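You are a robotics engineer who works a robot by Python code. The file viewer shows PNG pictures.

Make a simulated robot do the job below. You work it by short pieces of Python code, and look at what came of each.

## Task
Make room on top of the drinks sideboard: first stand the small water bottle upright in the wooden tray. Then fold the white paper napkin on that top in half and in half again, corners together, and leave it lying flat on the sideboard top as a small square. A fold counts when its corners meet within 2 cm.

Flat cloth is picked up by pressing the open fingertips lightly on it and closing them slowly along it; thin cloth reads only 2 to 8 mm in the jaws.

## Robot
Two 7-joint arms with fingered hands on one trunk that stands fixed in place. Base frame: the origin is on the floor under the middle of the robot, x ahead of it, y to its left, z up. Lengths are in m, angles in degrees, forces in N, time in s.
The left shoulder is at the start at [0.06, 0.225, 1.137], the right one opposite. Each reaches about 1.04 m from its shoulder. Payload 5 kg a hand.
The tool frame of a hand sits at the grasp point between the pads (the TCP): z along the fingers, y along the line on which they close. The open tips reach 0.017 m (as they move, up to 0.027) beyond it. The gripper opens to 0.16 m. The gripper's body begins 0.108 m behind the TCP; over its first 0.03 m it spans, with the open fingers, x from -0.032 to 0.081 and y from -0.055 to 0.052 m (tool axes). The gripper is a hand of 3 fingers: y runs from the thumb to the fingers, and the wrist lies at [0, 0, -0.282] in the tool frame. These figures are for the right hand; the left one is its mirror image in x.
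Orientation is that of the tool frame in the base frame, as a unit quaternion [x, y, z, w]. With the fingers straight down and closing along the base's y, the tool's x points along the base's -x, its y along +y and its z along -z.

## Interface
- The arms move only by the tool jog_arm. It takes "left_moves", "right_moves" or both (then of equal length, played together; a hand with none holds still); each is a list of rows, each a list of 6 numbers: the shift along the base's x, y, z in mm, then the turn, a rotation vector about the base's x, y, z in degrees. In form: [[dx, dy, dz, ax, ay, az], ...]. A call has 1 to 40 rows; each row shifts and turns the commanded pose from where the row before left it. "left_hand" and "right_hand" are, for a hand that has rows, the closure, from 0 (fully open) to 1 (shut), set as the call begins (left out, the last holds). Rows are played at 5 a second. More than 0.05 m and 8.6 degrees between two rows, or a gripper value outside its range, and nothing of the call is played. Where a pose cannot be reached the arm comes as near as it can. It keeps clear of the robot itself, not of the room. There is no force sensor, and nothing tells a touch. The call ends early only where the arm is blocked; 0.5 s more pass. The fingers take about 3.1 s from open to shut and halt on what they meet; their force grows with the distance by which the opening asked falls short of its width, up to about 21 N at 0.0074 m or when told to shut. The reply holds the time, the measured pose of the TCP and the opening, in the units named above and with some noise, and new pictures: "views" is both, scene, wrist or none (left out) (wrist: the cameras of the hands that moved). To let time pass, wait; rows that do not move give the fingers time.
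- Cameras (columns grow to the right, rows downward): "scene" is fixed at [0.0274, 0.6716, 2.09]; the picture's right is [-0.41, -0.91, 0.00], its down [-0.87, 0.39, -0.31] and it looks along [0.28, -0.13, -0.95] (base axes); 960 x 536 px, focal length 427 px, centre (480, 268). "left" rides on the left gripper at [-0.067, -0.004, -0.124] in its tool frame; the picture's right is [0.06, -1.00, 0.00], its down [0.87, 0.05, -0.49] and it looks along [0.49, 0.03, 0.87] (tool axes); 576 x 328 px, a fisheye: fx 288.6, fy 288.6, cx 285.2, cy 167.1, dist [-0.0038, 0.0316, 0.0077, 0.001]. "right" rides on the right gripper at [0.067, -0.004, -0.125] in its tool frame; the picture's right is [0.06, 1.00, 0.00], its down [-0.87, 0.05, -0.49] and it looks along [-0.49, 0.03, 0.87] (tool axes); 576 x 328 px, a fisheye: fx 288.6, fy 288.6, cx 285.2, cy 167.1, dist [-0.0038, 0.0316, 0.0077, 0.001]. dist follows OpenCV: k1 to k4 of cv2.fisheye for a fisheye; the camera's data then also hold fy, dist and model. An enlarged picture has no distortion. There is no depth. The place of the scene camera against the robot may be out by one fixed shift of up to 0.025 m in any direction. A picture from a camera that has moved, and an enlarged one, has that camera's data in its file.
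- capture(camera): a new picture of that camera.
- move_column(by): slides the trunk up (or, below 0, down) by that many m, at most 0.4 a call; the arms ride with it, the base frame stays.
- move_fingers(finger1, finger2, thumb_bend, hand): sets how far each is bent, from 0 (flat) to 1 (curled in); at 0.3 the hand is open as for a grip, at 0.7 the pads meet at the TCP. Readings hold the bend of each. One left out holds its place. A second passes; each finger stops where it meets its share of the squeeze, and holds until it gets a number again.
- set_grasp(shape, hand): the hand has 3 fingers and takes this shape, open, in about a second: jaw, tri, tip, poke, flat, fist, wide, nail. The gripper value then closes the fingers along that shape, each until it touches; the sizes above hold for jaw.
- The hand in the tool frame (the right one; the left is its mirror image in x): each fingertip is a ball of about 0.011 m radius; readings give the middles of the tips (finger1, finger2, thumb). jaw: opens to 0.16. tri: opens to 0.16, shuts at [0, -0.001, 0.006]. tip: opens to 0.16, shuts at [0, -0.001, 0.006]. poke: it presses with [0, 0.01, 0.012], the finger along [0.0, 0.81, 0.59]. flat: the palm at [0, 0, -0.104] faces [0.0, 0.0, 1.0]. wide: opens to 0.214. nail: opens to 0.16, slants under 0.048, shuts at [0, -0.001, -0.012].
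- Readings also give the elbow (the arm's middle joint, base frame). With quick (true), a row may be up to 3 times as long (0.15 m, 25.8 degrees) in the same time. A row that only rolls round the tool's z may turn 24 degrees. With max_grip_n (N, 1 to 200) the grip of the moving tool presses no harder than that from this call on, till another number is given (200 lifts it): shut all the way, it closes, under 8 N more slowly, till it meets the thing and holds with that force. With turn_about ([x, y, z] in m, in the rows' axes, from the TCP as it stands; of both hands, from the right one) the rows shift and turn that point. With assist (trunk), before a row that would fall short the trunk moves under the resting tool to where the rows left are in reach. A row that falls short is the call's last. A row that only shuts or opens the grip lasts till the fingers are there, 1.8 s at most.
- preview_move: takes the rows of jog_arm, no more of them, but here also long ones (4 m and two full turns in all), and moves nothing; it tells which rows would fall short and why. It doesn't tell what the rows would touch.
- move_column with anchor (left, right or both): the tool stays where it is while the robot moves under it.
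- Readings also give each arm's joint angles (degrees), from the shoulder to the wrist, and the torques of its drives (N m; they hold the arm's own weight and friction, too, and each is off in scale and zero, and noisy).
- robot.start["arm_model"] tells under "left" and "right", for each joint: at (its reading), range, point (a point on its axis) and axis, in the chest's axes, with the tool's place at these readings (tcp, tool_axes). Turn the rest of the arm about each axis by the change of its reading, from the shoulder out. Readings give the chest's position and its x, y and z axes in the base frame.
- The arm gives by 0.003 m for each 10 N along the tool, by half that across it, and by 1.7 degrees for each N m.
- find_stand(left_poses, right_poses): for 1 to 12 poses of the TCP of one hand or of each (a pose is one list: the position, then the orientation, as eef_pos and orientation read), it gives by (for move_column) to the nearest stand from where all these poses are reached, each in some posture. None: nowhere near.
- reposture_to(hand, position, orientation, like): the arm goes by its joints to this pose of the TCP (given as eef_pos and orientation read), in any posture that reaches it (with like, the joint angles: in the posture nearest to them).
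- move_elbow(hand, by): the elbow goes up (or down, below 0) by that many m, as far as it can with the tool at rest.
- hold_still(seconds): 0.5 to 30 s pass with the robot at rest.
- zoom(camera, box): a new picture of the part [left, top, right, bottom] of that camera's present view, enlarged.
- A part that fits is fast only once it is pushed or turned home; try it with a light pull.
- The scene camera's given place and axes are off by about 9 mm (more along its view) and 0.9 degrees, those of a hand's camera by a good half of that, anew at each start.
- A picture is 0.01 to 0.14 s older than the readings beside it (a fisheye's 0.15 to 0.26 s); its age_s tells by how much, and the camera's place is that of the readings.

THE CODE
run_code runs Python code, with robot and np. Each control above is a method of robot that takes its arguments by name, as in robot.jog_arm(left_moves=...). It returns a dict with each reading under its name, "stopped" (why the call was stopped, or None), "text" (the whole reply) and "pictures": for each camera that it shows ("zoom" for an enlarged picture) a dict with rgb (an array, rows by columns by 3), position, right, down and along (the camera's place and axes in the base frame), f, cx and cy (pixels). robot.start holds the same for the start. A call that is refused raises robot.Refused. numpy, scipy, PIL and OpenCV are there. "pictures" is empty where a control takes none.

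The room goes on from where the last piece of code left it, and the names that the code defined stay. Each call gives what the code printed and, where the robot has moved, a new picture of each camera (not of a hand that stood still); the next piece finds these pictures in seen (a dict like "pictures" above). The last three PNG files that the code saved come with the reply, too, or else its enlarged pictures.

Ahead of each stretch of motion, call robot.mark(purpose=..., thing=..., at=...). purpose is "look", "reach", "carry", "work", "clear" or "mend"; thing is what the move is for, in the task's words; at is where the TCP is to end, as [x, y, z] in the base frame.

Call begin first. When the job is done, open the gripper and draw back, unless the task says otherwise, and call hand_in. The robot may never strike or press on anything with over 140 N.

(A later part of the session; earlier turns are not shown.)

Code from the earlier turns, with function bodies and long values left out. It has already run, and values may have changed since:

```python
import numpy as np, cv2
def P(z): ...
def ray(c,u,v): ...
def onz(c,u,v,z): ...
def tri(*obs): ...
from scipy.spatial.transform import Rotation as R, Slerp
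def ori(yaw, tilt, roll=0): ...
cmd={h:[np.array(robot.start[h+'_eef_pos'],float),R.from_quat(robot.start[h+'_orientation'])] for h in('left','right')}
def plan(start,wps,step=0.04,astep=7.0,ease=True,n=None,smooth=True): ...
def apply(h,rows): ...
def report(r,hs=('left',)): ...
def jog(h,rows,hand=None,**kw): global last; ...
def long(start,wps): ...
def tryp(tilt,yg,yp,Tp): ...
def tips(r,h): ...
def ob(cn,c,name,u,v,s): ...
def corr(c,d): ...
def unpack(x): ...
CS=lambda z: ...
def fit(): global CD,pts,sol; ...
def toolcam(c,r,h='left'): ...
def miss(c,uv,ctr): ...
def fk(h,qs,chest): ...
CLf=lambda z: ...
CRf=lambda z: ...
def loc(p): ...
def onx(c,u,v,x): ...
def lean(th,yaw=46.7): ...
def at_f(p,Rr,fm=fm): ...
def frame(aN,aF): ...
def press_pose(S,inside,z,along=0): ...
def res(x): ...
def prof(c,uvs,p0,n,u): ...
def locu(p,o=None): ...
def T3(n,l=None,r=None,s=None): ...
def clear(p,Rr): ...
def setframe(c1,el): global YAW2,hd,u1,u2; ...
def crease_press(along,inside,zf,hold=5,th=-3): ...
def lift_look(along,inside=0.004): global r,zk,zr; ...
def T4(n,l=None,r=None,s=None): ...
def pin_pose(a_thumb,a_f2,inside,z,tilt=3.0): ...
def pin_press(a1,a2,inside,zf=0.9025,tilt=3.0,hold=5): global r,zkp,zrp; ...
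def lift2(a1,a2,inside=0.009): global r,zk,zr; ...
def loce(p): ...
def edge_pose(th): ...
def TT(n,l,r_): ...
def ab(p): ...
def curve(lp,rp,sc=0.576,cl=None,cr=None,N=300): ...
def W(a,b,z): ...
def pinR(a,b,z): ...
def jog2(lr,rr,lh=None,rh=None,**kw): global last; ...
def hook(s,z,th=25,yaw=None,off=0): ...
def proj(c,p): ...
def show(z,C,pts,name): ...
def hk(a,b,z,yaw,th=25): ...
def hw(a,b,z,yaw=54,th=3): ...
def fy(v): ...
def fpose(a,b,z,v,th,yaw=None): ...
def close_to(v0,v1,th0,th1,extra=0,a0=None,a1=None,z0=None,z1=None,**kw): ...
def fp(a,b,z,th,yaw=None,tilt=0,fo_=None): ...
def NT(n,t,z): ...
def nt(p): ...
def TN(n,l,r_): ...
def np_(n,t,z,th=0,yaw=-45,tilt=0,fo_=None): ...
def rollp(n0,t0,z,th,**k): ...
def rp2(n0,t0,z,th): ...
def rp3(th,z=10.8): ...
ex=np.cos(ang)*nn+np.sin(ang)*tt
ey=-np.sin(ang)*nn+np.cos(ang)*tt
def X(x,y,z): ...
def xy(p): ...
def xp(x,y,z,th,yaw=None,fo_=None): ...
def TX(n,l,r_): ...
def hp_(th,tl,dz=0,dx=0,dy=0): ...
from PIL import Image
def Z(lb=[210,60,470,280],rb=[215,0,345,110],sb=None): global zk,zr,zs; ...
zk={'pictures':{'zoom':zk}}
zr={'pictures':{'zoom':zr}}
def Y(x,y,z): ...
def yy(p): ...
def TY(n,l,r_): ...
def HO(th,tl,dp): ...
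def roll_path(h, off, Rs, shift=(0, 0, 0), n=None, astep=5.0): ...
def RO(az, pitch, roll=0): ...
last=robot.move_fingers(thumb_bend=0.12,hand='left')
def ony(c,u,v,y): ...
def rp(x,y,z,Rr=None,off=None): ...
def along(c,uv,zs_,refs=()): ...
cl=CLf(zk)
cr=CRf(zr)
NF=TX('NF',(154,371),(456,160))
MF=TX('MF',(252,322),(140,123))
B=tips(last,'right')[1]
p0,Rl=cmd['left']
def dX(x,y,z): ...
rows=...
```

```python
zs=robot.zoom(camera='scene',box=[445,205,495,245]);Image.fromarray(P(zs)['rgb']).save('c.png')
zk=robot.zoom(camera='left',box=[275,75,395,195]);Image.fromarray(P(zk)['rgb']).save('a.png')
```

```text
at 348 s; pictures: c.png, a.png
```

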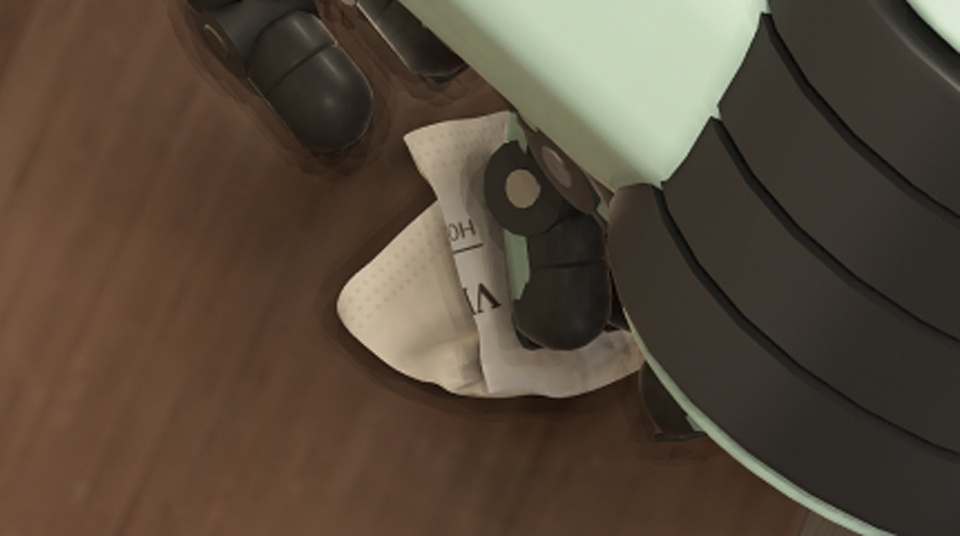

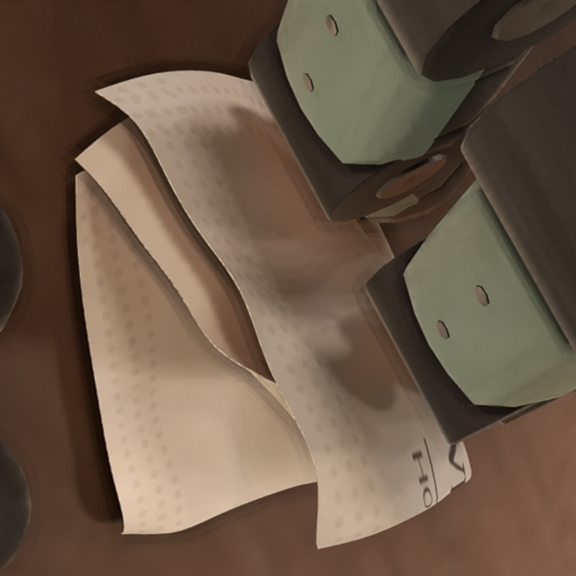

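```python
cl=CLf(zk);cs=CS(zs)
def TS(n,l,s):
    p,e=tri((CLf(zk),*l),(CS(zs),*s));print(n,xy(p),e);return p
NF=TS('NF',(318,548),(404,136));UF=TS('UF',(122,533),(338,303));MF=TS('MF',(470,478),(489,392))
print('NO');along(cl,(95,91),(10,15,20,25),(NF,))
print('NI');along(cl,(75,159),(5,10,15,20),(NF,))
print('UI');along(cl,(76,175),(3,6,10,15),(UF,))
print('folded far')
for o in curve([(370,352),(400,372),(430,382),(450,392)],[(122,533),(185,530),(240,505),(280,488),(315,483)],sc=1,cl=cs,cr=cl): print(round(o[0]*1000,1),xy(o[1]),o[2].round())
for uv in [(530,395),(570,396),(610,385),(640,368)]: print(uv,[xy(onz(cs,*uv,z)) for z in (0.905,0.915,0.925)])
print([proj(cs,p).round() for p in tips(last,'right')],[proj(cs,p).round() for p in tips(last,'left')])
```

```text
NF [80.5 32.8 48.3] [0.0002, 0.0002]
UF [78.3 58.1  3.3] [0.0005, 0.0005]
MF [31.8 57.7 28.5] [0.0008, 0.0008]
NO
   [ 76.9 -10.5  10. ] [57.9]
   [ 80.2 -12.4  15. ] [56.2]
   [ 83.4 -14.4  20. ] [55.2]
   [ 86.7 -16.4  25. ] [54.8]
NI
   [77.8 -1.3  5. ] [55.2]
   [80.9 -3.5 10. ] [52.8]
   [84.  -5.8 15. ] [51.1]
   [87.1 -8.1 20. ] [50.2]
UI
   [76.8  1.7  3. ] [56.5]
   [78.6  0.3  6. ] [57.9]
   [81.1 -1.6 10. ] [60.2]
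   [84.2 -3.9 15. ] [63.5]
folded far
0.0 [64.5 62.2  5. ] [202. 522.]
0.0 [55.7 61.4  6.7] [252. 500.]
0.0 [47.6 59.9 11.9] [315. 483.]
2.2 [44.8 59.6 10.5] [315. 483.]
(530, 395) [array([31.8, 44.7,  5. ]), array([28.6, 47.5, 15. ]), array([25.5, 50.4, 25. ])]
(570, 396) [array([25.2, 38.6,  5. ]), array([22.2, 41.5, 15. ]), array([19.1, 44.4, 25. ])]
(610, 385) [array([20.8, 30.6,  5. ]), array([17.7, 33.5, 15. ]), array([14.7, 36.5, 25. ])]
(640, 368) [array([18.9, 23. ,  5. ]), array([15.8, 26. , 15. ]), array([12.8, 29. , 25. ])]
[array([562., 298.]), array([646., 276.]), array([696., 375.])] [array([438.,  28.]), array([332., 103.]), array([674., 230.])]
at 348 s; pictures: none, as the robot has not moved
```

```python
thL=np.array([0,-0.062,0.0055])
RL=HO(12,-20,-5)
w1=(cmd['left'][0]+dX(5,22,35),HO(-24,-5,-7))
w2=at_f(X(36,62,75),RL,thL)
rows=plan(cmd['left'],[w1,w2])
print(len(rows),robot.preview_move(left_moves=rows)['text'])
# clearance check of a few hand points along the way
def pts(p,Rr,L): return [p+Rr.apply(o) for o in L]
LP=[[0,-0.115,-0.008],[0,-0.1,-0.04],[0,-0.08,-0.075],[0,-0.062,0.005],[0,-0.068,-0.025],[0,-0.065,-0.065],[-0.067,-0.004,-0.124],[-0.025,-0.04,-0.135],[-0.025,0.04,-0.135],[-0.015,0.014,0.006],[-0.015,0.06,0.006]]
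RPn=[[0.016,0.014,0.007],[0.016,0.03,-0.018],[0.016,0.048,-0.05],[0.067,-0.004,-0.125],[0.025,0.04,-0.135],[0.025,-0.04,-0.135],[0,-0.04,0.005]]
Rp=pts(*cmd['right'],RPn);p,Rr=cmd['left']
for r_ in rows:
    p=p+np.array(r_[:3])/1000;Rr=R.from_rotvec(np.radians(r_[3:]))*Rr
    D=np.array([[np.linalg.norm(a-b) for b in Rp] for a in pts(p,Rr,LP)]);i,j=np.unravel_index(D.argmin(),D.shape)
    print(xy(p),round(D.min()*1000),i,j,'cam-any',round(D[6].min()*1000),'any-cam',round(D[:,3].min()*1000))
```

```text
10 every row is in reach
left fingertips at the last pose, as now bent (base frame): [[0.556, 0.539, 0.996], [0.548, 0.567, 0.986], [0.43, 0.51, 0.979]]
[100.2  20.3  37.4] 19 3 1 cam-any 105 any-cam 70
[102.8  30.8  54.4] 36 3 1 cam-any 107 any-cam 75
[103.9  39.3  66.8] 48 3 1 cam-any 112 any-cam 83
[103.7  45.1  74. ] 52 3 1 cam-any 116 any-cam 89
[103.1  50.2  80.2] 56 3 1 cam-any 121 any-cam 94
[102.1  54.7  85.2] 58 3 1 cam-any 120 any-cam 100
[100.7  58.3  88.9] 58 3 0 cam-any 116 any-cam 105
[98.7 61.1 91.3] 55 3 0 cam-any 112 any-cam 109
[96.8 62.6 92.1] 52 3 0 cam-any 109 any-cam 109
[95.8 63.  92.2] 50 3 0 cam-any 108 any-cam 108
at 348 s; pictures: scene
```

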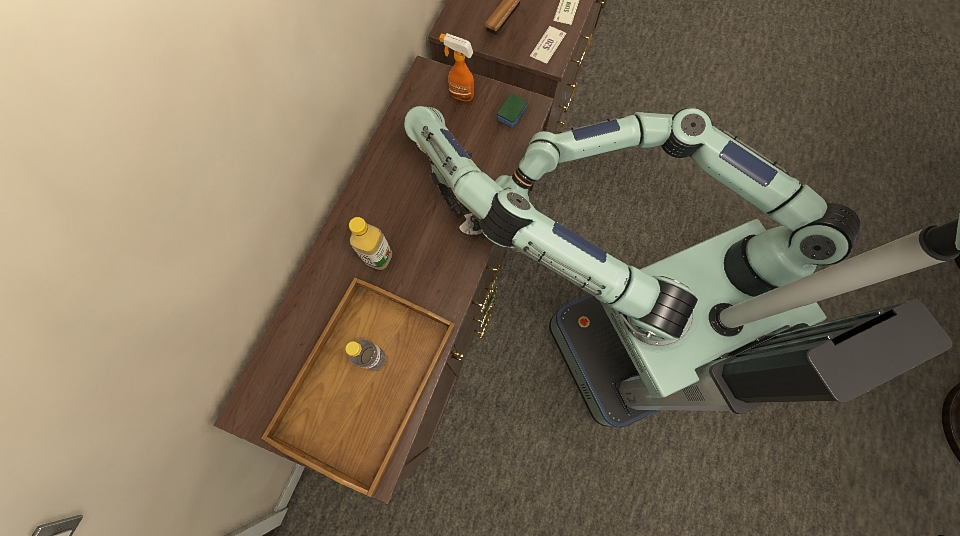

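```python
w0=(cmd['left'][0]+dX(0,2,12),cmd['left'][1])
r0=[[float(x) for x in list(dX(0,2,12)*1000)+[0,0,0]]]
rows=r0+plan(w0,[w1,w2])
robot.mark(purpose='reach',thing='white paper napkin',at=[float(x) for x in at_f(X(36,46,42),RL,thL)[0]])
jog('left',rows,hand=0.33)
last=robot.move_fingers(finger1=0.80,thumb_bend=0.54,hand='right');report(last,('right','left'))
print([xy(p) for p in tips(last,'right')],[xy(p) for p in tips(last,'left')])
Z(lb=[260,90,480,290],rb=[250,70,450,240])
```

```text
t 350.9 stopped None chest [0.0004, -0.0006, 1.1383]
left pos [0.5358 0.5498 0.9941] err mm [-0.9 -0.4  1.9] ang [0.11 0.21 0.14] open 0.108 bend [0.43, 0.43, 0.43]
  tips [[-0.0153, 0.0644, 0.0057], [0.015, 0.0634, 0.007], [-0.0001, -0.0653, 0.0044]]
  q [90.0, 53.6, 89.7, 94.2, -83.2, 83.5, -3.6] tau [-4.16, -33.4, 14.64, -3.66, 0.52, -0.1, -0.02] elbow [0.1, 0.6125, 1.251]
t 352.1 stopped None chest [0.0003, -0.0004, 1.1382]
right pos [0.4814 0.4782 0.9285] err mm [ 1.5 -1.1  0.4] ang [0.35 0.1  0.03] open 0.026 bend [0.79, 0.68, 0.54]
  tips [[0.0154, -0.0075, -0.0085], [-0.0148, 0.0138, 0.0057], [0.0001, -0.0436, 0.0052]]
  q [-20.9, 92.2, 59.5, 58.4, -64.7, 52.1, 34.2] tau [-10.01, -28.72, 10.33, -1.38, 0.56, -0.5, 0.1] elbow [0.4208, -0.0462, 1.1635]
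left pos [0.5358 0.5499 0.9938] err mm [-0.9 -0.3  1.6] ang [0.08 0.37 0.12] open 0.108 bend [0.43, 0.43, 0.43]
  tips [[-0.0153, 0.0644, 0.0057], [0.015, 0.0634, 0.007], [-0.0001, -0.0653, 0.0044]]
  q [89.9, 53.6, 89.6, 94.1, -83.2, 83.6, -3.7] tau [-3.82, -33.74, 15.14, -3.38, 0.44, -0.17, 0.03] elbow [0.0981, 0.6108, 1.2505]
[array([10.6, 22.5, 45.4]), array([30.7,  9.2, 14. ]), array([-25.4,  25.2,  24.9])] [array([157.9,  45.9, 106. ]), array([159.5,  73.9,  94.3]), array([31.6, 62.3, 77.4])]
at 352 s; pictures: scene, right, left, a.png, b.png
```

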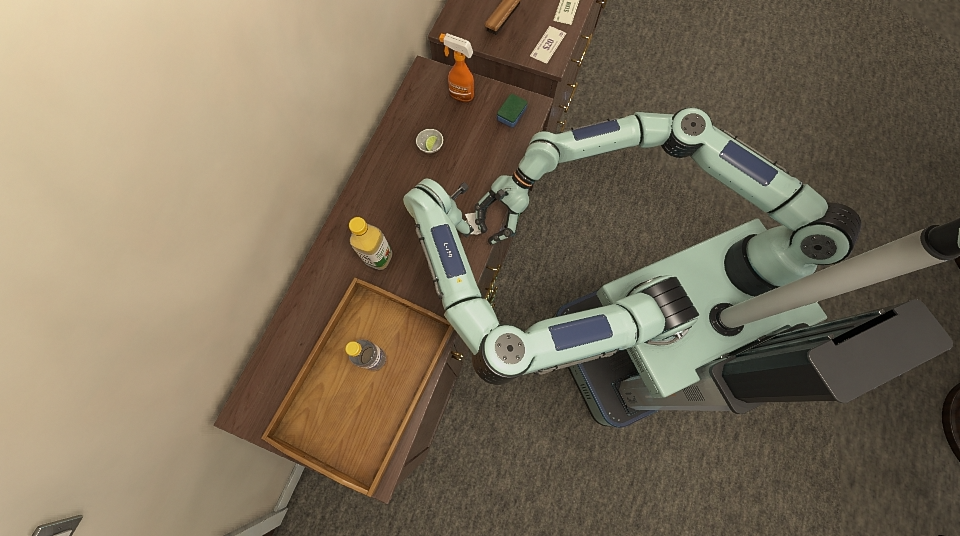

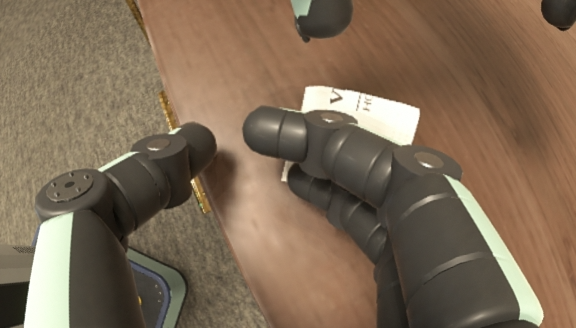

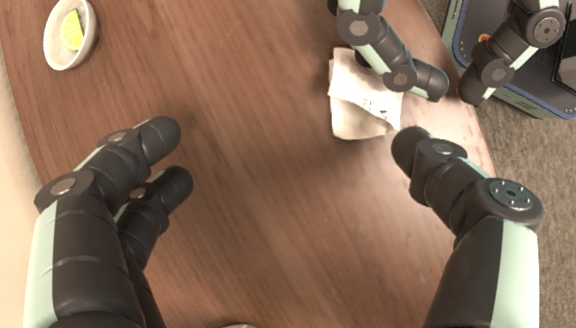

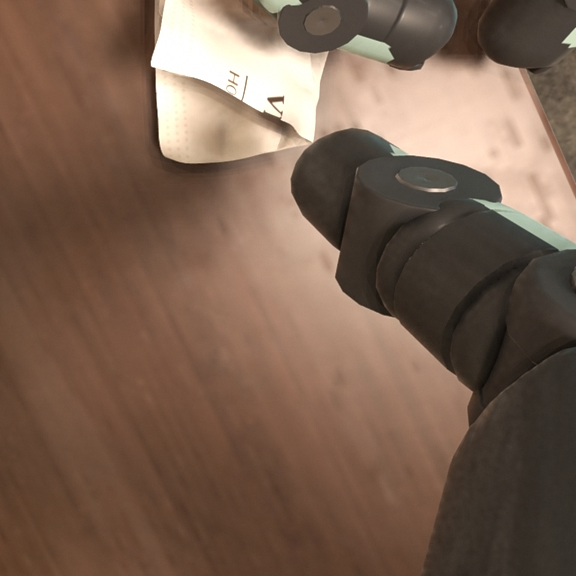

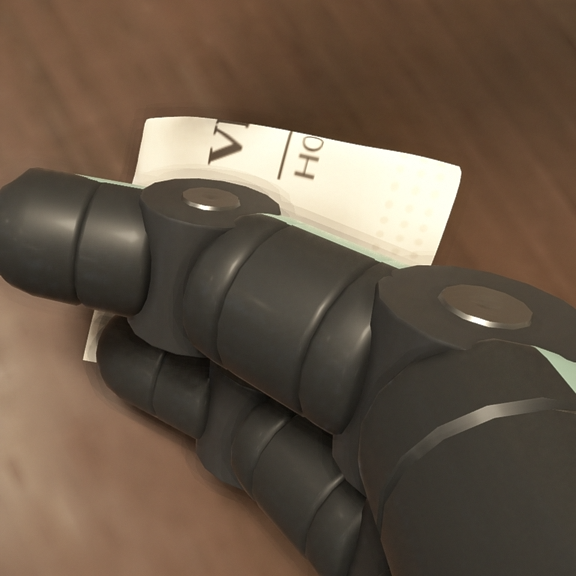

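```python
TX('bolt',(321,18),(213,200));TX('MF',(312,140),(146,119));TX('NF',(151,65),(461,166));TX('V tip',(283,96),(208,161));TX('bar end',(247,75),(279,179))
cl=CLf(zk);cr=CRf(zr)
for o in curve([(290,125),(265,112),(240,100),(210,83),(180,74)],[(146,119),(170,117),(215,120),(250,124),(300,132),(380,143),(420,153),(461,166)],sc=1): print(round(o[0]*1000,1),xy(o[1]),o[2].round())
for o in curve([(316,110),(320,80),(327,55)],[(146,119),(140,150),(133,182),(95,312)],sc=1): print('fold',round(o[0]*1000,1),xy(o[1]),o[2].round())
```

```text
bolt [37.  23.9 64.5] [0.0008, 0.0008]
MF [33.2 54.9 35.9] [0.0001, 0.0001]
NF [78.6 30.3 60.3] [0.0014, 0.0014]
V tip [42.6 41.4 43.2] [0.0003, 0.0003]
bar end [53.1 34.8 48.7] [0.0009, 0.0009]
0.0 [40.6 49.8 43.9] [192. 118.]
0.0 [47.8 45.8 48.6] [238. 123.]
0.0 [54.6 42.  52.1] [283. 129.]
0.0 [62.5 37.1 57.2] [343. 138.]
0.0 [70.2 34.2 58.8] [394. 147.]
fold 0.0 [30.7 46.2 27.8] [134. 178.]
fold 0.0 [26.8 36.8 13.7] [114. 247.]
fold 0.0 [23.8 28.8  9.5] [102. 287.]
at 352 s; pictures: none, as the robot has not moved
```

```python
last=robot.move_fingers(finger1=0.93,hand='right');print(last['right_fingertips'])
thL=np.array([0,-0.0653,0.0044])
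def lt(x,y,z,Rr=None): return at_f(X(x,y,z),RL if Rr is None else Rr,thL)
robot.mark(purpose='work',thing='white paper napkin',at=[float(x) for x in lt(33,50,12)[0]])
rows=plan(cmd['left'],[lt(39,48,54),lt(39,44,42),lt(36,47,28)],step=0.008)
jog('left',rows)
print([xy(p) for p in tips(last,'right')],[xy(p) for p in tips(last,'left')])
Z(lb=[300,30,480,210],rb=[250,40,450,240],sb=[445,205,495,245])
```

```text
[[0.015, -0.0232, -0.0303], [-0.0148, 0.0138, 0.0057], [-0.0001, -0.0424, 0.0041]]
t 355.7 stopped None chest [0.0003, -0.0005, 1.1382]
left pos [0.5468 0.5376 0.947 ] err mm [1.2 0.4 2.2] ang [0.11 0.37 0.03] open 0.108 bend [0.43, 0.43, 0.43]
  tips [[-0.0153, 0.0644, 0.0057], [0.015, 0.0634, 0.007], [-0.0001, -0.0653, 0.0044]]
  q [88.0, 56.6, 85.5, 96.2, -85.2, 78.4, 0.3] tau [-3.58, -33.13, 14.81, -2.68, 0.27, -0.3, 0.02] elbow [0.1106, 0.6165, 1.2311]
[array([-7.2,  3.5, 65.6]), array([30.6,  9.3, 14.2]), array([-15.5,  18.7,  30.2])] [array([163.5,  30.3,  59.2]), array([165.1,  58.2,  47.5]), array([37.2, 46.9, 30.6])]
at 356 s; pictures: scene, left, a.png, b.png, c.png
```

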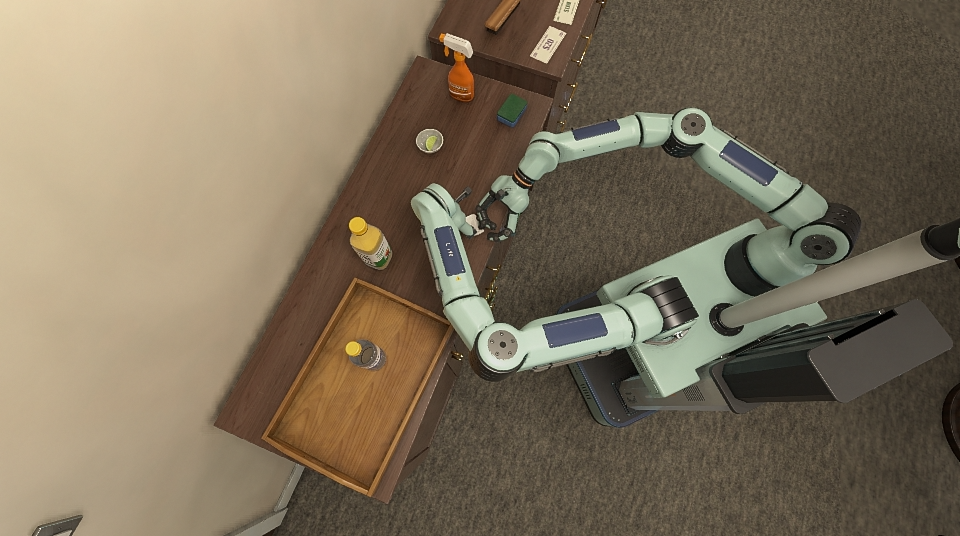

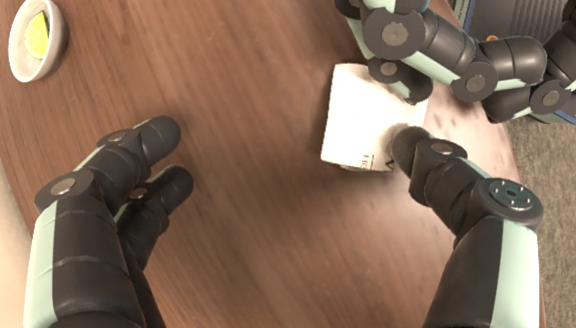

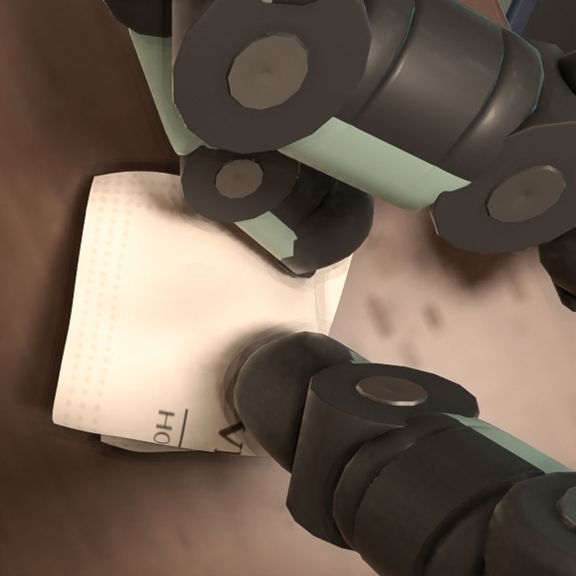

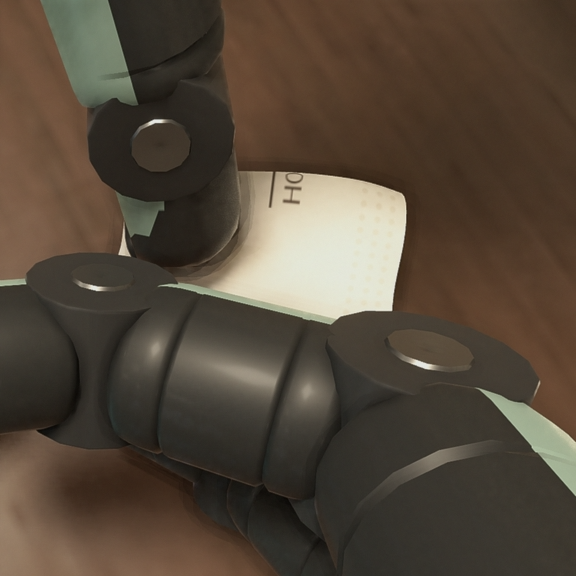

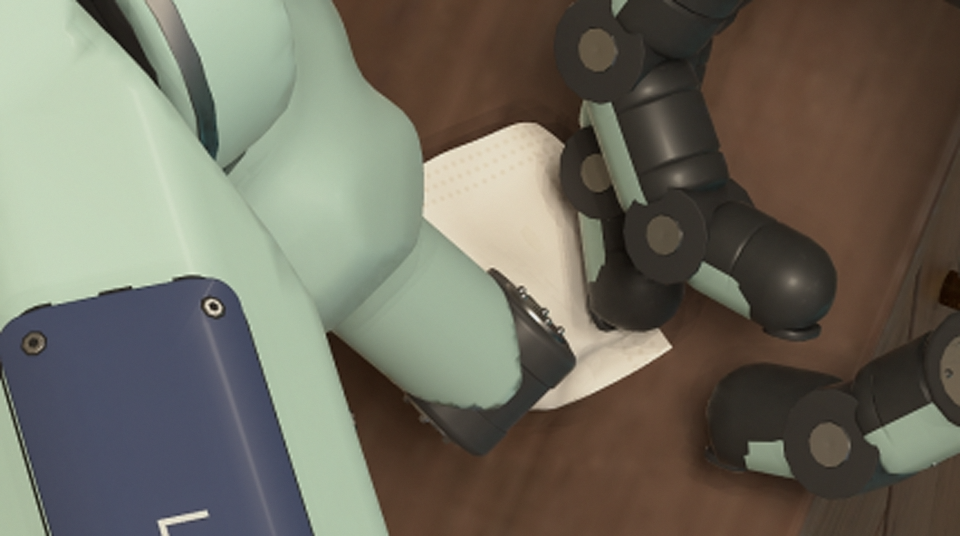

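```python
cl=CLf(zk);cr=CRf(zr);cs=CS(zs)
NF=TX('NF',(53,423),(406,194))
T=tips(last,'left')[2]
print('NF along');along(cl,(53,423),(25,30,35,40),(T,))
print('UF');along(cl,(101,440),(3,8))
NO=TS('NO',(94,177),(520,124));MO=TS('MO',(352,255),(672,348))
print('NO along');along(cl,(94,177),(8,12,16,20),(T,))
print('fold');
for uv in [(672,348),(630,375),(590,397),(545,410)]: print([xy(onz(cs,*uv,z)) for z in (0.905,0.915)])
```

```text
NF [87.4 49.8 34.4] [0.0014, 0.0014]
NF along
   [87.4 52.2 25. ] [50.8]
   [86.9 51.5 30. ] [50.0]
   [86.5 50.8 35. ] [49.7]
   [86.  50.1 40. ] [49.9]
UF
   [77.6 60.   3. ] []
   [77.5 59.2  8. ] []
NO [77.2 -0.3 11.4] [0.0018, 0.0018]
MO [18.9 16.9  2.8] [0.0031, 0.0031]
NO along
   [76.6 -2.6  8. ] [67.2]
   [76.5 -1.8 12. ] [65.3]
   [76.4 -1.1 16. ] [63.7]
   [76.3 -0.3 20. ] [62.2]
fold
[array([17.2, 14.6,  5. ]), array([14.2, 17.7, 15. ])]
[array([19.3, 25.7,  5. ]), array([16.3, 28.7, 15. ])]
[array([21.9, 35.7,  5. ]), array([18.9, 38.6, 15. ])]
[array([26.8, 44.9,  5. ]), array([23.8, 47.7, 15. ])]
at 356 s; pictures: none, as the robot has not moved
```

```python
rows=plan(cmd['left'],[lt(33,50,17),lt(32.5,50.5,10.5)],step=0.005)
jog('left',rows)
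print([xy(p) for p in tips(last,'right')],[xy(p) for p in tips(last,'left')])
Z(lb=[300,30,480,210],rb=[250,40,450,240],sb=[445,205,495,245])
```

```text
t 357.2 stopped None chest [0.0002, -0.0009, 1.1376]
left pos [0.5412 0.5391 0.9308] err mm [ 0.1 -0.   3.5] ang [-0.4   0.85 -0.02] open 0.1079 bend [0.43, 0.43, 0.43]
  tips [[-0.0153, 0.0644, 0.0057], [0.015, 0.0634, 0.007], [0.0004, -0.0656, 0.0054]]
  q [88.6, 57.7, 85.0, 96.7, -86.0, 78.1, 0.3] tau [-3.7, -30.71, 11.29, -1.41, 0.1, -0.33, -0.11] elbow [0.1059, 0.6173, 1.2176]
[array([-7.7,  3.3, 65.4]), array([30.1,  9.2, 14. ]), array([-15.9,  18.6,  30. ])] [array([159. ,  33.8,  42.4]), array([160.5,  61.7,  30.6]), array([32.2, 50.5, 13.9])]
at 357 s; pictures: scene, left, a.png, b.png, c.png
```

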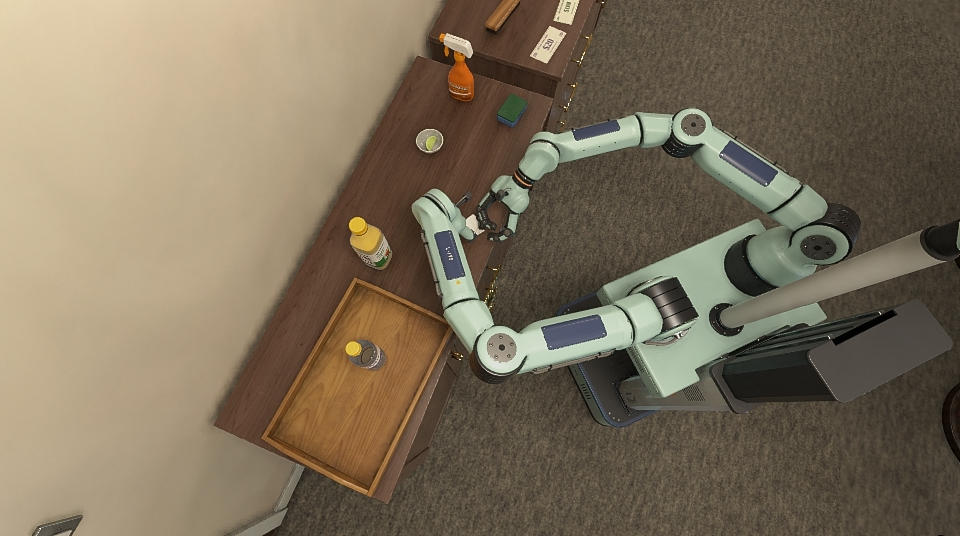

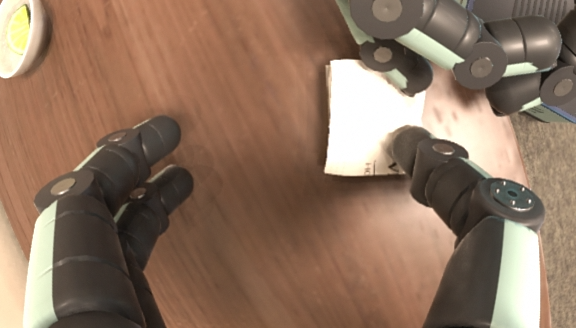

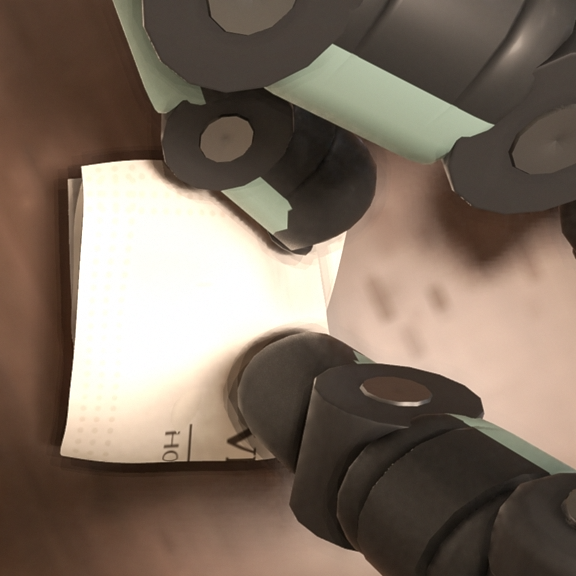

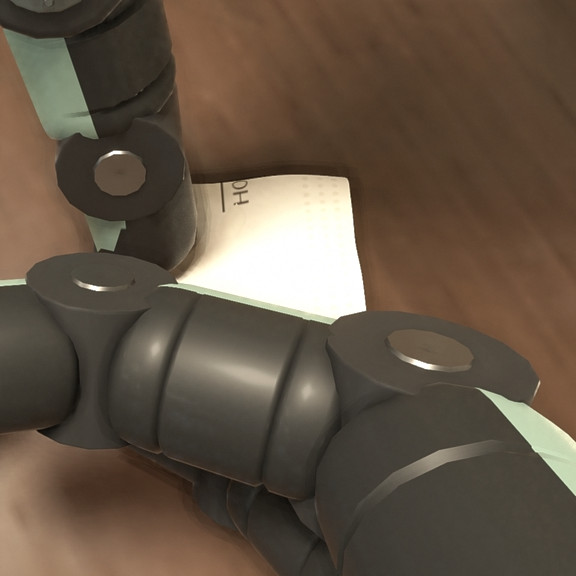

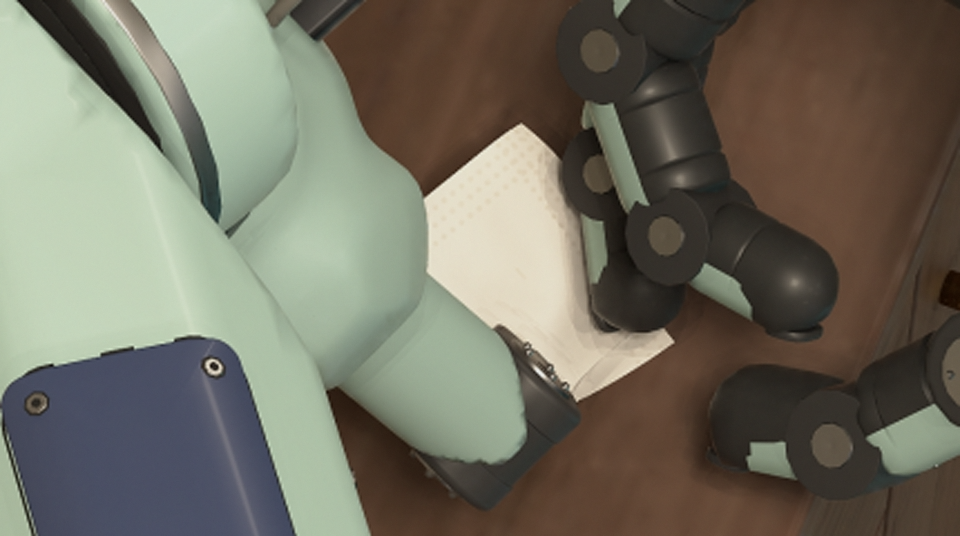

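```python
cl=CLf(zk);cr=CRf(zr);cs=CS(zs)
NF=TX('NF',(61,456),(349,178));along(cl,(61,456),(5,10,15,20))
NO=TS('NO',(82,165),(521,123));along(cl,(82,165),(10,15,20,25))
print('NI/UI');along(cl,(68,179),(3,8,13));along(cl,(81,178),(8,13,18))
print('fold');
for uv in [(675,341),(630,372),(580,401)]: print([xy(onz(cs,*uv,z)) for z in (0.903,0.908)])
along(cl,(347,233),(3,8));along(cl,(330,330),(3,8));along(cl,(272,459),(3,8))
```

```text
NF [79.8 58.6 25.7] [0.0009, 0.0009]
   [80.8 63.   5. ] []
   [80.4 62.1 10. ] []
   [80.  61.2 15. ] []
   [79.7 60.3 20. ] []
NO [72.8  4.8 24.9] [0.0007, 0.0007]
   [73.   1.1 10. ] []
   [72.8  2.1 15. ] []
   [72.7  3.1 20. ] []
   [72.6  4.2 25. ] []
NI/UI
   [76.3  2.2  3. ] []
   [76.1  3.1  8. ] []
   [75.8  4.1 13. ] []
   [73.4  3.2  8. ] []
   [73.2  4.2 13. ] []
   [73.1  5.1 18. ] []
fold
[array([18.5, 12.3,  3. ]), array([17. , 13.8,  8. ])]
[array([20.4, 24.6,  3. ]), array([18.9, 26.1,  8. ])]
[array([23.4, 37.4,  3. ]), array([21.9, 38.8,  8. ])]
   [20.4 19.1  3. ] []
   [21.9 19.5  8. ] []
   [23.5 38.5  3. ] []
   [24.9 38.4  8. ] []
   [35.1 65.7  3. ] []
   [36.1 64.7  8. ] []
at 357 s; pictures: none, as the robot has not moved
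```

```python
side=(X(35,-105,52),RO(105,15))
robot.mark(purpose='clear',thing='white paper napkin',at=[float(x) for x in side[0]])
p0,Rr=cmd['right']
rows=plan(cmd['right'],[(p0+dX(0,-3,10),Rr),(p0+dX(0,-28,30),Rr)],step=0.02,ease=False,n=3)
rows2=plan((p0+dX(0,-28,30),Rr),[side])
print(robot.preview_move(right_moves=rows+rows2)['text'])
jog('right',rows)
jog('right',rows2,hand=0.0)
robot.hold_still(seconds=1.0)
last=robot.jog_arm(right_moves=[[0]*6],views='wrist') if False else last
Z(lb=[300,30,480,210],rb=[200,40,380,180],sb=[445,205,495,245])
```

```text
every row is in reach
right fingertips at the last pose, as now bent (base frame): [[0.529, 0.334, 0.975], [0.556, 0.377, 0.935], [0.512, 0.36, 0.952]]
t 358.3 stopped None chest [-0.0006, 0.0012, 1.1358]
right pos [0.49   0.4504 0.9577] err mm [-0.4 -2.9 -0.4] ang [0.29 0.01 0.01] open 0.0242 bend [0.93, 0.68, 0.55]
  tips [[0.0149, -0.0232, -0.0374], [-0.0148, 0.0138, 0.0057], [-0.0002, -0.033, -0.0024]]
  q [-17.7, 88.2, 60.3, 62.9, -64.7, 53.7, 34.9] tau [-10.87, -28.72, 11.17, -1.34, 0.82, -0.68, 0.15] elbow [0.4323, -0.0783, 1.1825]
t 360.2 stopped None chest [0.0001, -0.0012, 1.1368]
right pos [0.5446 0.3712 0.9521] err mm [ 1.4 -0.4  0.1] ang [ 0.19 -0.22 -0.13] open 0.1602 bend [0.29, 0.29, 0.3]
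  tips [[0.0151, 0.0911, 0.0069], [-0.0152, 0.0919, 0.0069], [-0.0001, -0.0913, 0.005]]
  q [8.7, 104.9, 77.2, 72.4, -57.0, 47.0, 9.4] tau [-11.32, -23.56, 12.51, 4.37, 1.19, -0.33, 0.05] elbow [0.4449, -0.2077, 1.0228]
at 361 s; pictures: scene, right, a.png, b.png, c.png
```

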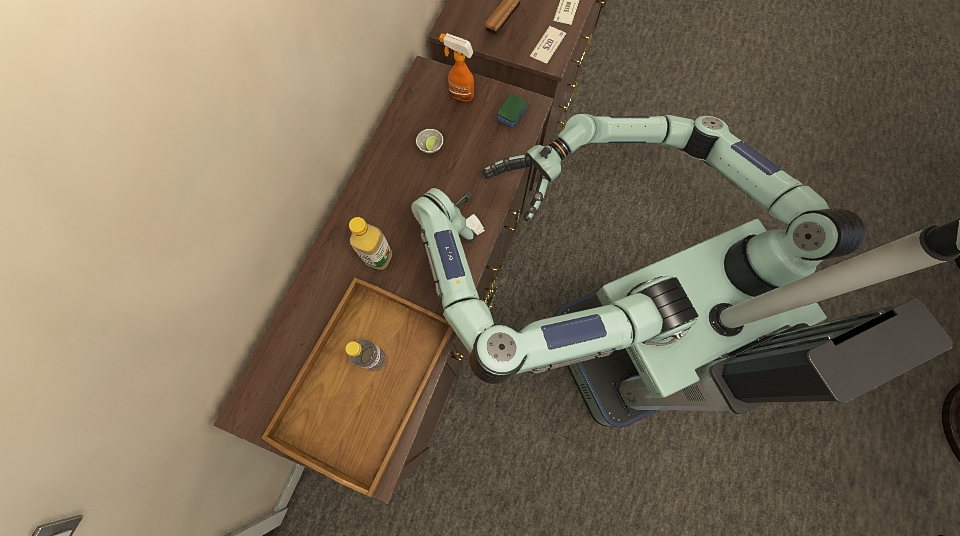

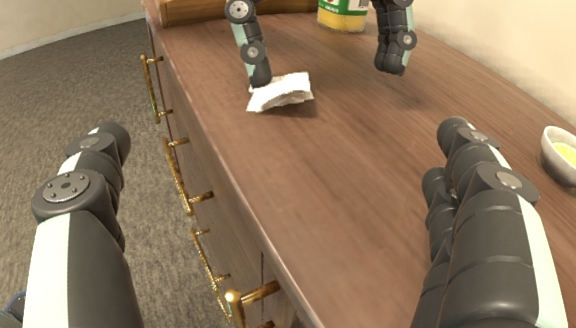

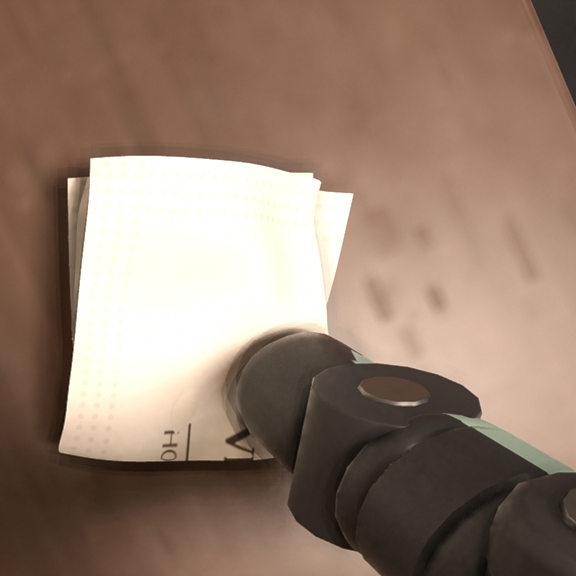

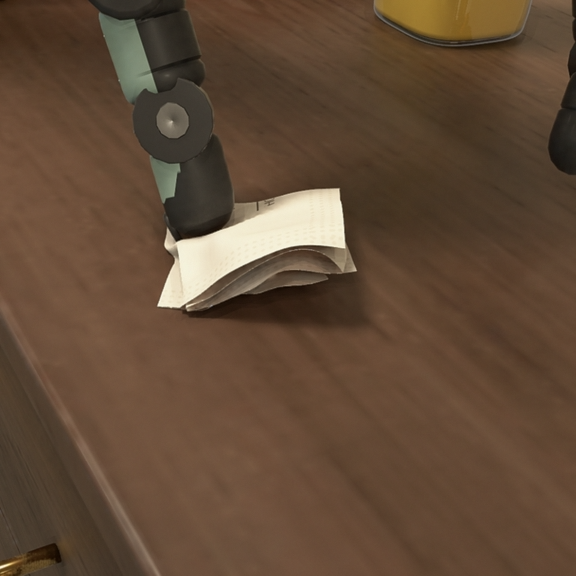

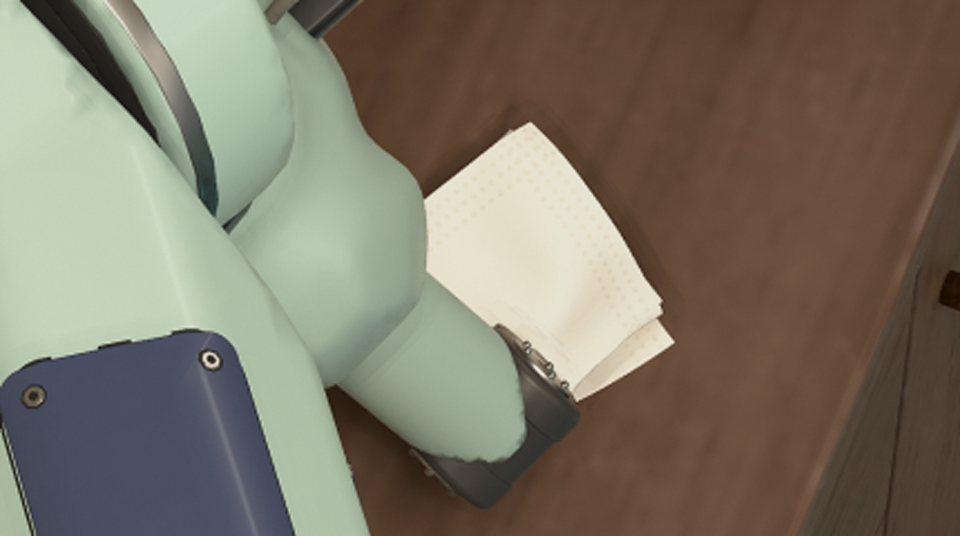

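```python
Z(lb=[315,50,435,185],rb=[240,55,325,125])
```

```text
at 361 s; pictures: a.png, b.png
```

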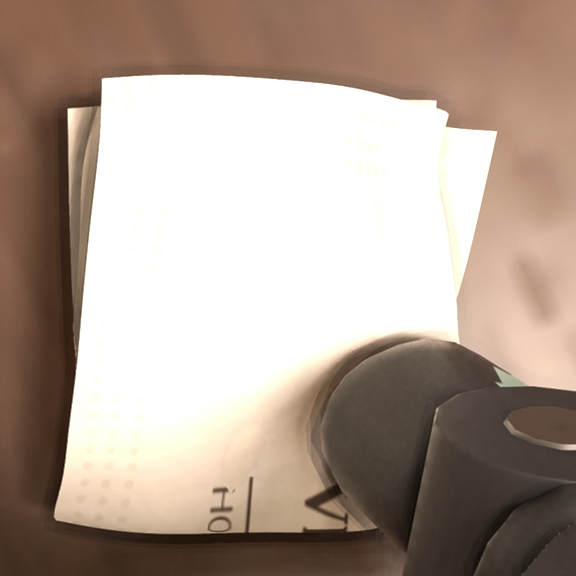

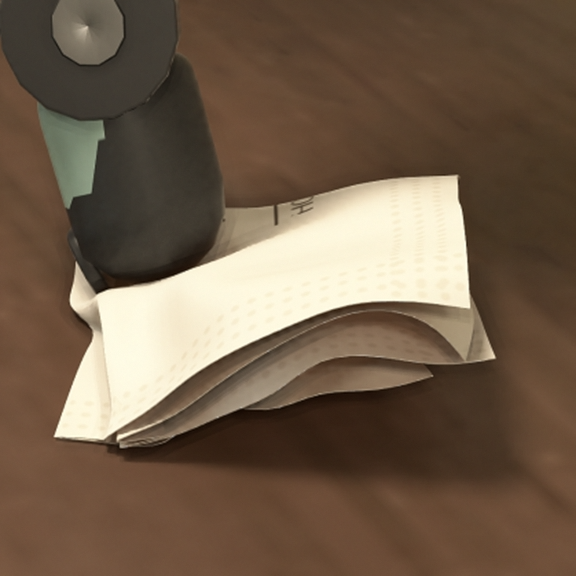

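```python
cl=CLf(zk);cr=CRf(zr);cs=CS(zs)
NO=TX('NO',(102,78),(469,308));UI=TX('UI',(67,109),(495,358));NF=TX('NF',(54,519),(458,175));TX('tab',(497,131),(54,437));TX('fold corner',(437,101),(118,441))
print('NI');along(cr,(466,361),(12,15,18,21),(NO,UI))
print('UO');along(cr,(433,376),(3,6,9,12),(NO,UI))
print('open edge top')
for o in curve([(150,75),(210,75),(270,78),(330,85),(390,97)],[(469,308),(380,302),(320,312),(250,340),(180,382),(110,435)],sc=1): print(round(o[0]*1000,1),xy(o[1]),o[2].round())
print('folded edge top')
for o in curve([(100,528),(160,533),(220,534),(280,534)],[(458,175),(400,178),(350,187),(300,200),(260,207),(225,208)],sc=1): print(round(o[0]*1000,1),xy(o[1]),o[2].round())
```

```text
NO [71.3  4.8 27.2] [0.0002, 0.0002]
UI [76.   6.3 18.8] [0.0002, 0.0002]
NF [80.1 60.6 18.1] [0.0002, 0.0002]
tab [17.8 12.6  2.4] [0.0014, 0.0014]
fold corner [26.3  8.2  4.7] [0.0011, 0.0011]
NI
   [74.7 16.6 12. ] [19.6, 12.4]
   [73.6 11.7 15. ] [14.2, 7.0]
   [72.4  6.9 18. ] [9.5, 3.7]
   [71.3  2.  21. ] [6.8, 6.8]
UO
   [72.5 27.2  3. ] [33.0, 26.4]
   [71.4 22.4  6. ] [27.6, 21.1]
   [70.4 17.6  9. ] [22.3, 15.9]
   [69.4 12.8 12. ] [17.3, 11.5]
open edge top
0.0 [65.4  5.2 27.5] [424. 305.]
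0.0 [58.4  6.  27.2] [369. 304.]
0.0 [51.3  6.7 25.3] [315. 314.]
0.1 [43.9  7.6 21.5] [257. 337.]
0.0 [35.6  8.7 15.2] [193. 374.]
folded edge top
0.0 [74.1 62.3 17. ] [419. 177.]
0.0 [65.9 63.7 15.1] [365. 184.]
0.0 [57.7 64.6 12.5] [312. 197.]
0.1 [49.4 65.4 10.4] [259. 207.]
at 361 s; pictures: none, as the robot has not moved
```

```python
robot.mark(purpose='clear',thing='white paper napkin',at=[float(x) for x in lt(22,52,55)[0]])
rows=plan(cmd['left'],[lt(32.5,50.5,18),lt(30,51,32),lt(22,52,55)],step=0.006)
jog('left',rows)
robot.hold_still(seconds=1.5)
Z(lb=[295,60,415,195],rb=[240,50,330,125],sb=[445,205,495,245])
```

```text
t 363.5 stopped None chest [0.0001, 0.0001, 1.1395]
left pos [0.5317 0.5361 0.9731] err mm [ 0.9 -0.5  1.3] ang [-0.05  0.19  0.12] open 0.108 bend [0.43, 0.43, 0.43]
  tips [[-0.0153, 0.0644, 0.0057], [0.015, 0.0634, 0.007], [0.0004, -0.0656, 0.0054]]
  q [90.8, 54.6, 88.9, 98.0, -84.0, 80.4, -0.2] tau [-4.07, -33.43, 14.77, -3.42, 0.48, -0.12, -0.04] elbow [0.0953, 0.6139, 1.2409]
at 365 s; pictures: scene, left, a.png, b.png, c.png
```

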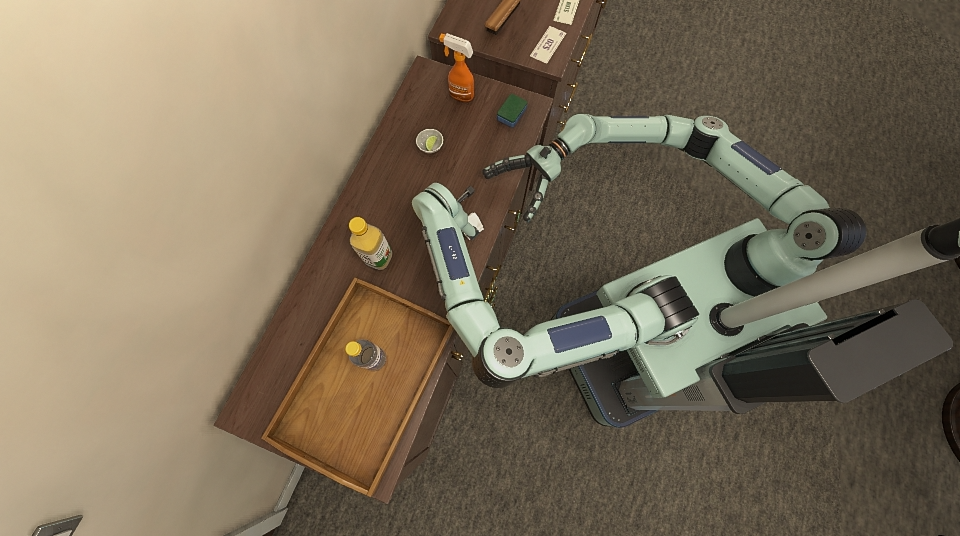

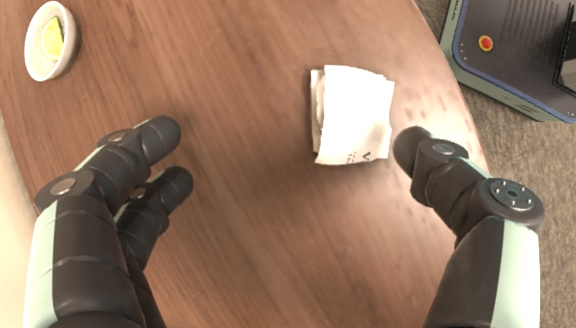

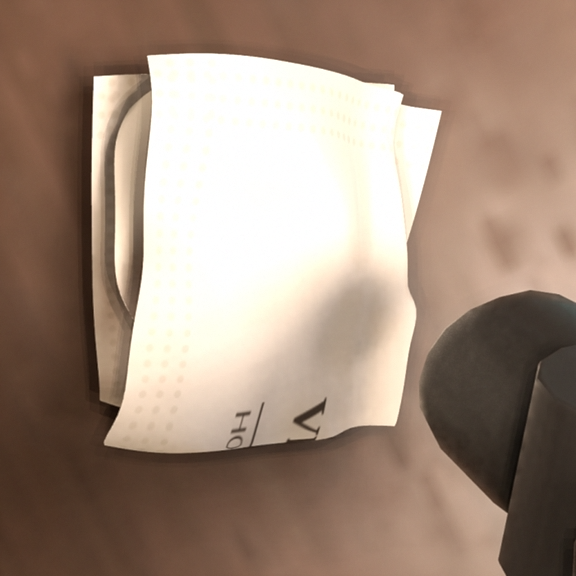

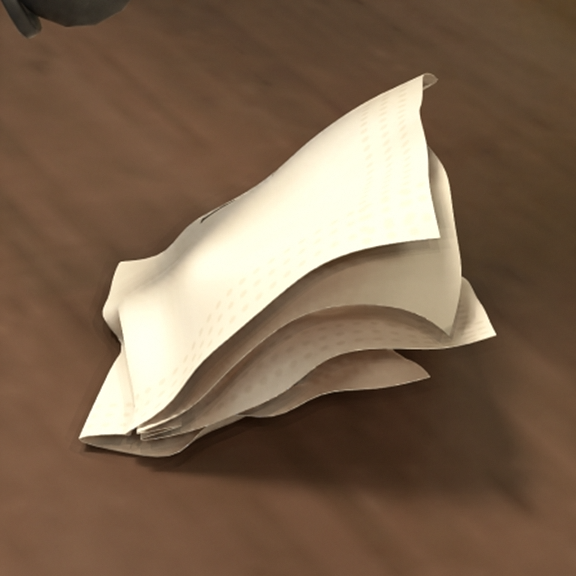

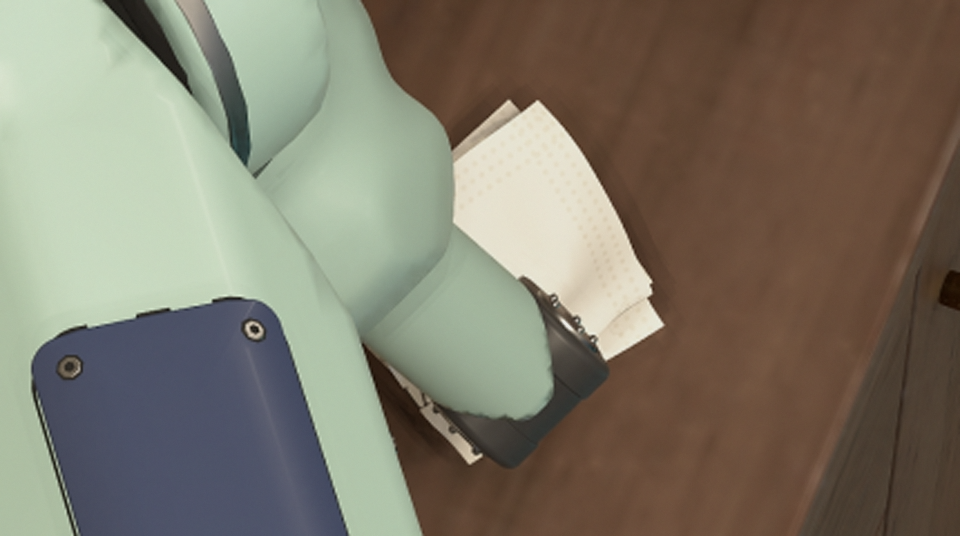

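```python
cl=CLf(zk);cr=CRf(zr);cs=CS(zs)
NO=TX('NO',(148,56),(439,238));UI=TX('UI',(93,75),(496,335));NF=TX('NF',(104,444),(436,78));TX('tab',(441,111),(79,438));TX('fold corner',(394,85),(141,437));TX('MF',(398,426),(119,262));TX('kink',(416,315),(102,313))
print('NI');along(cr,(450,337),(12,15,18,21),(NO,UI))
print('UO');along(cr,(430,377),(3,6,9,12),(NO,UI))
print('UF');along(cl,(99,402),(2,5,8),(NF,))
print('open edge top')
for o in curve([(200,54),(250,57),(300,64),(350,78)],[(439,238),(380,246),(320,267),(260,315),(200,370),(135,430)],sc=1): print(round(o[0]*1000,1),xy(o[1]),o[2].round())
print('folded edge top')
for o in curve([(150,452),(200,453),(250,447),(300,442),(350,428)],[(430,73),(380,95),(330,128),(280,168),(230,200),(190,225),(160,255),(119,262)],sc=1): print(round(o[0]*1000,1),xy(o[1]),o[2].round())
print('UI end edge')
for o in curve([(92,130),(92,190),(94,280)],[(496,335),(480,300),(463,277)],sc=1): print(round(o[0]*1000,1),xy(o[1]),o[2].round())
```

```text
NO [69.6  4.1 40.2] [0.0003, 0.0003]
UI [79.1  3.3 26.1] [0.0003, 0.0003]
NF [79.  60.8 38.1] [0.0001, 0.0001]
tab [22.1 11.7  4.2] [0.0012, 0.0012]
fold corner [30.6  7.1  7.4] [0.0007, 0.0007]
MF [29.7 64.7  4.3] [0.0013, 0.0013]
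kink [26.5 45.4  5.6] [0.0014, 0.0014]
NI
   [78.5 26.9 12. ] [37.4, 27.4]
   [77.3 21.8 15. ] [31.7, 21.6]
   [76.1 16.6 18. ] [26.3, 15.9]
   [74.8 11.5 21. ] [21.3, 10.5]
UO
   [76.8 30.   3. ] [45.9, 35.4]
   [75.7 25.2  6. ] [40.7, 29.8]
   [74.6 20.3  9. ] [35.5, 24.5]
   [73.5 15.4 12. ] [30.7, 19.4]
UF
   [83.8 58.   2. ] [36.5]
   [83.4 57.7  5. ] [33.5]
   [83.  57.4  8. ] [30.6]
open edge top
0.0 [61.9  4.4 38.9] [380. 246.]
0.0 [54.9  5.1 35.8] [325. 265.]
0.0 [47.5  5.8 29. ] [268. 308.]
0.0 [39.4  7.1 19.7] [208. 363.]
folded edge top
0.0 [72.2 62.7 35.3] [392.  90.]
0.0 [64.7 64.1 29.7] [341. 121.]
0.0 [56.8 64.5 22.9] [290. 160.]
0.0 [48.4 64.9 16.6] [238. 195.]
0.0 [39.7 63.7 11. ] [186. 229.]
UI end edge
0.0 [79.6 11.6 25. ] [485. 312.]
0.0 [80.5 20.8 22.1] [478. 298.]
0.0 [81.6 35.4 17.4] [464. 278.]
at 365 s; pictures: none, as the robot has not moved
```

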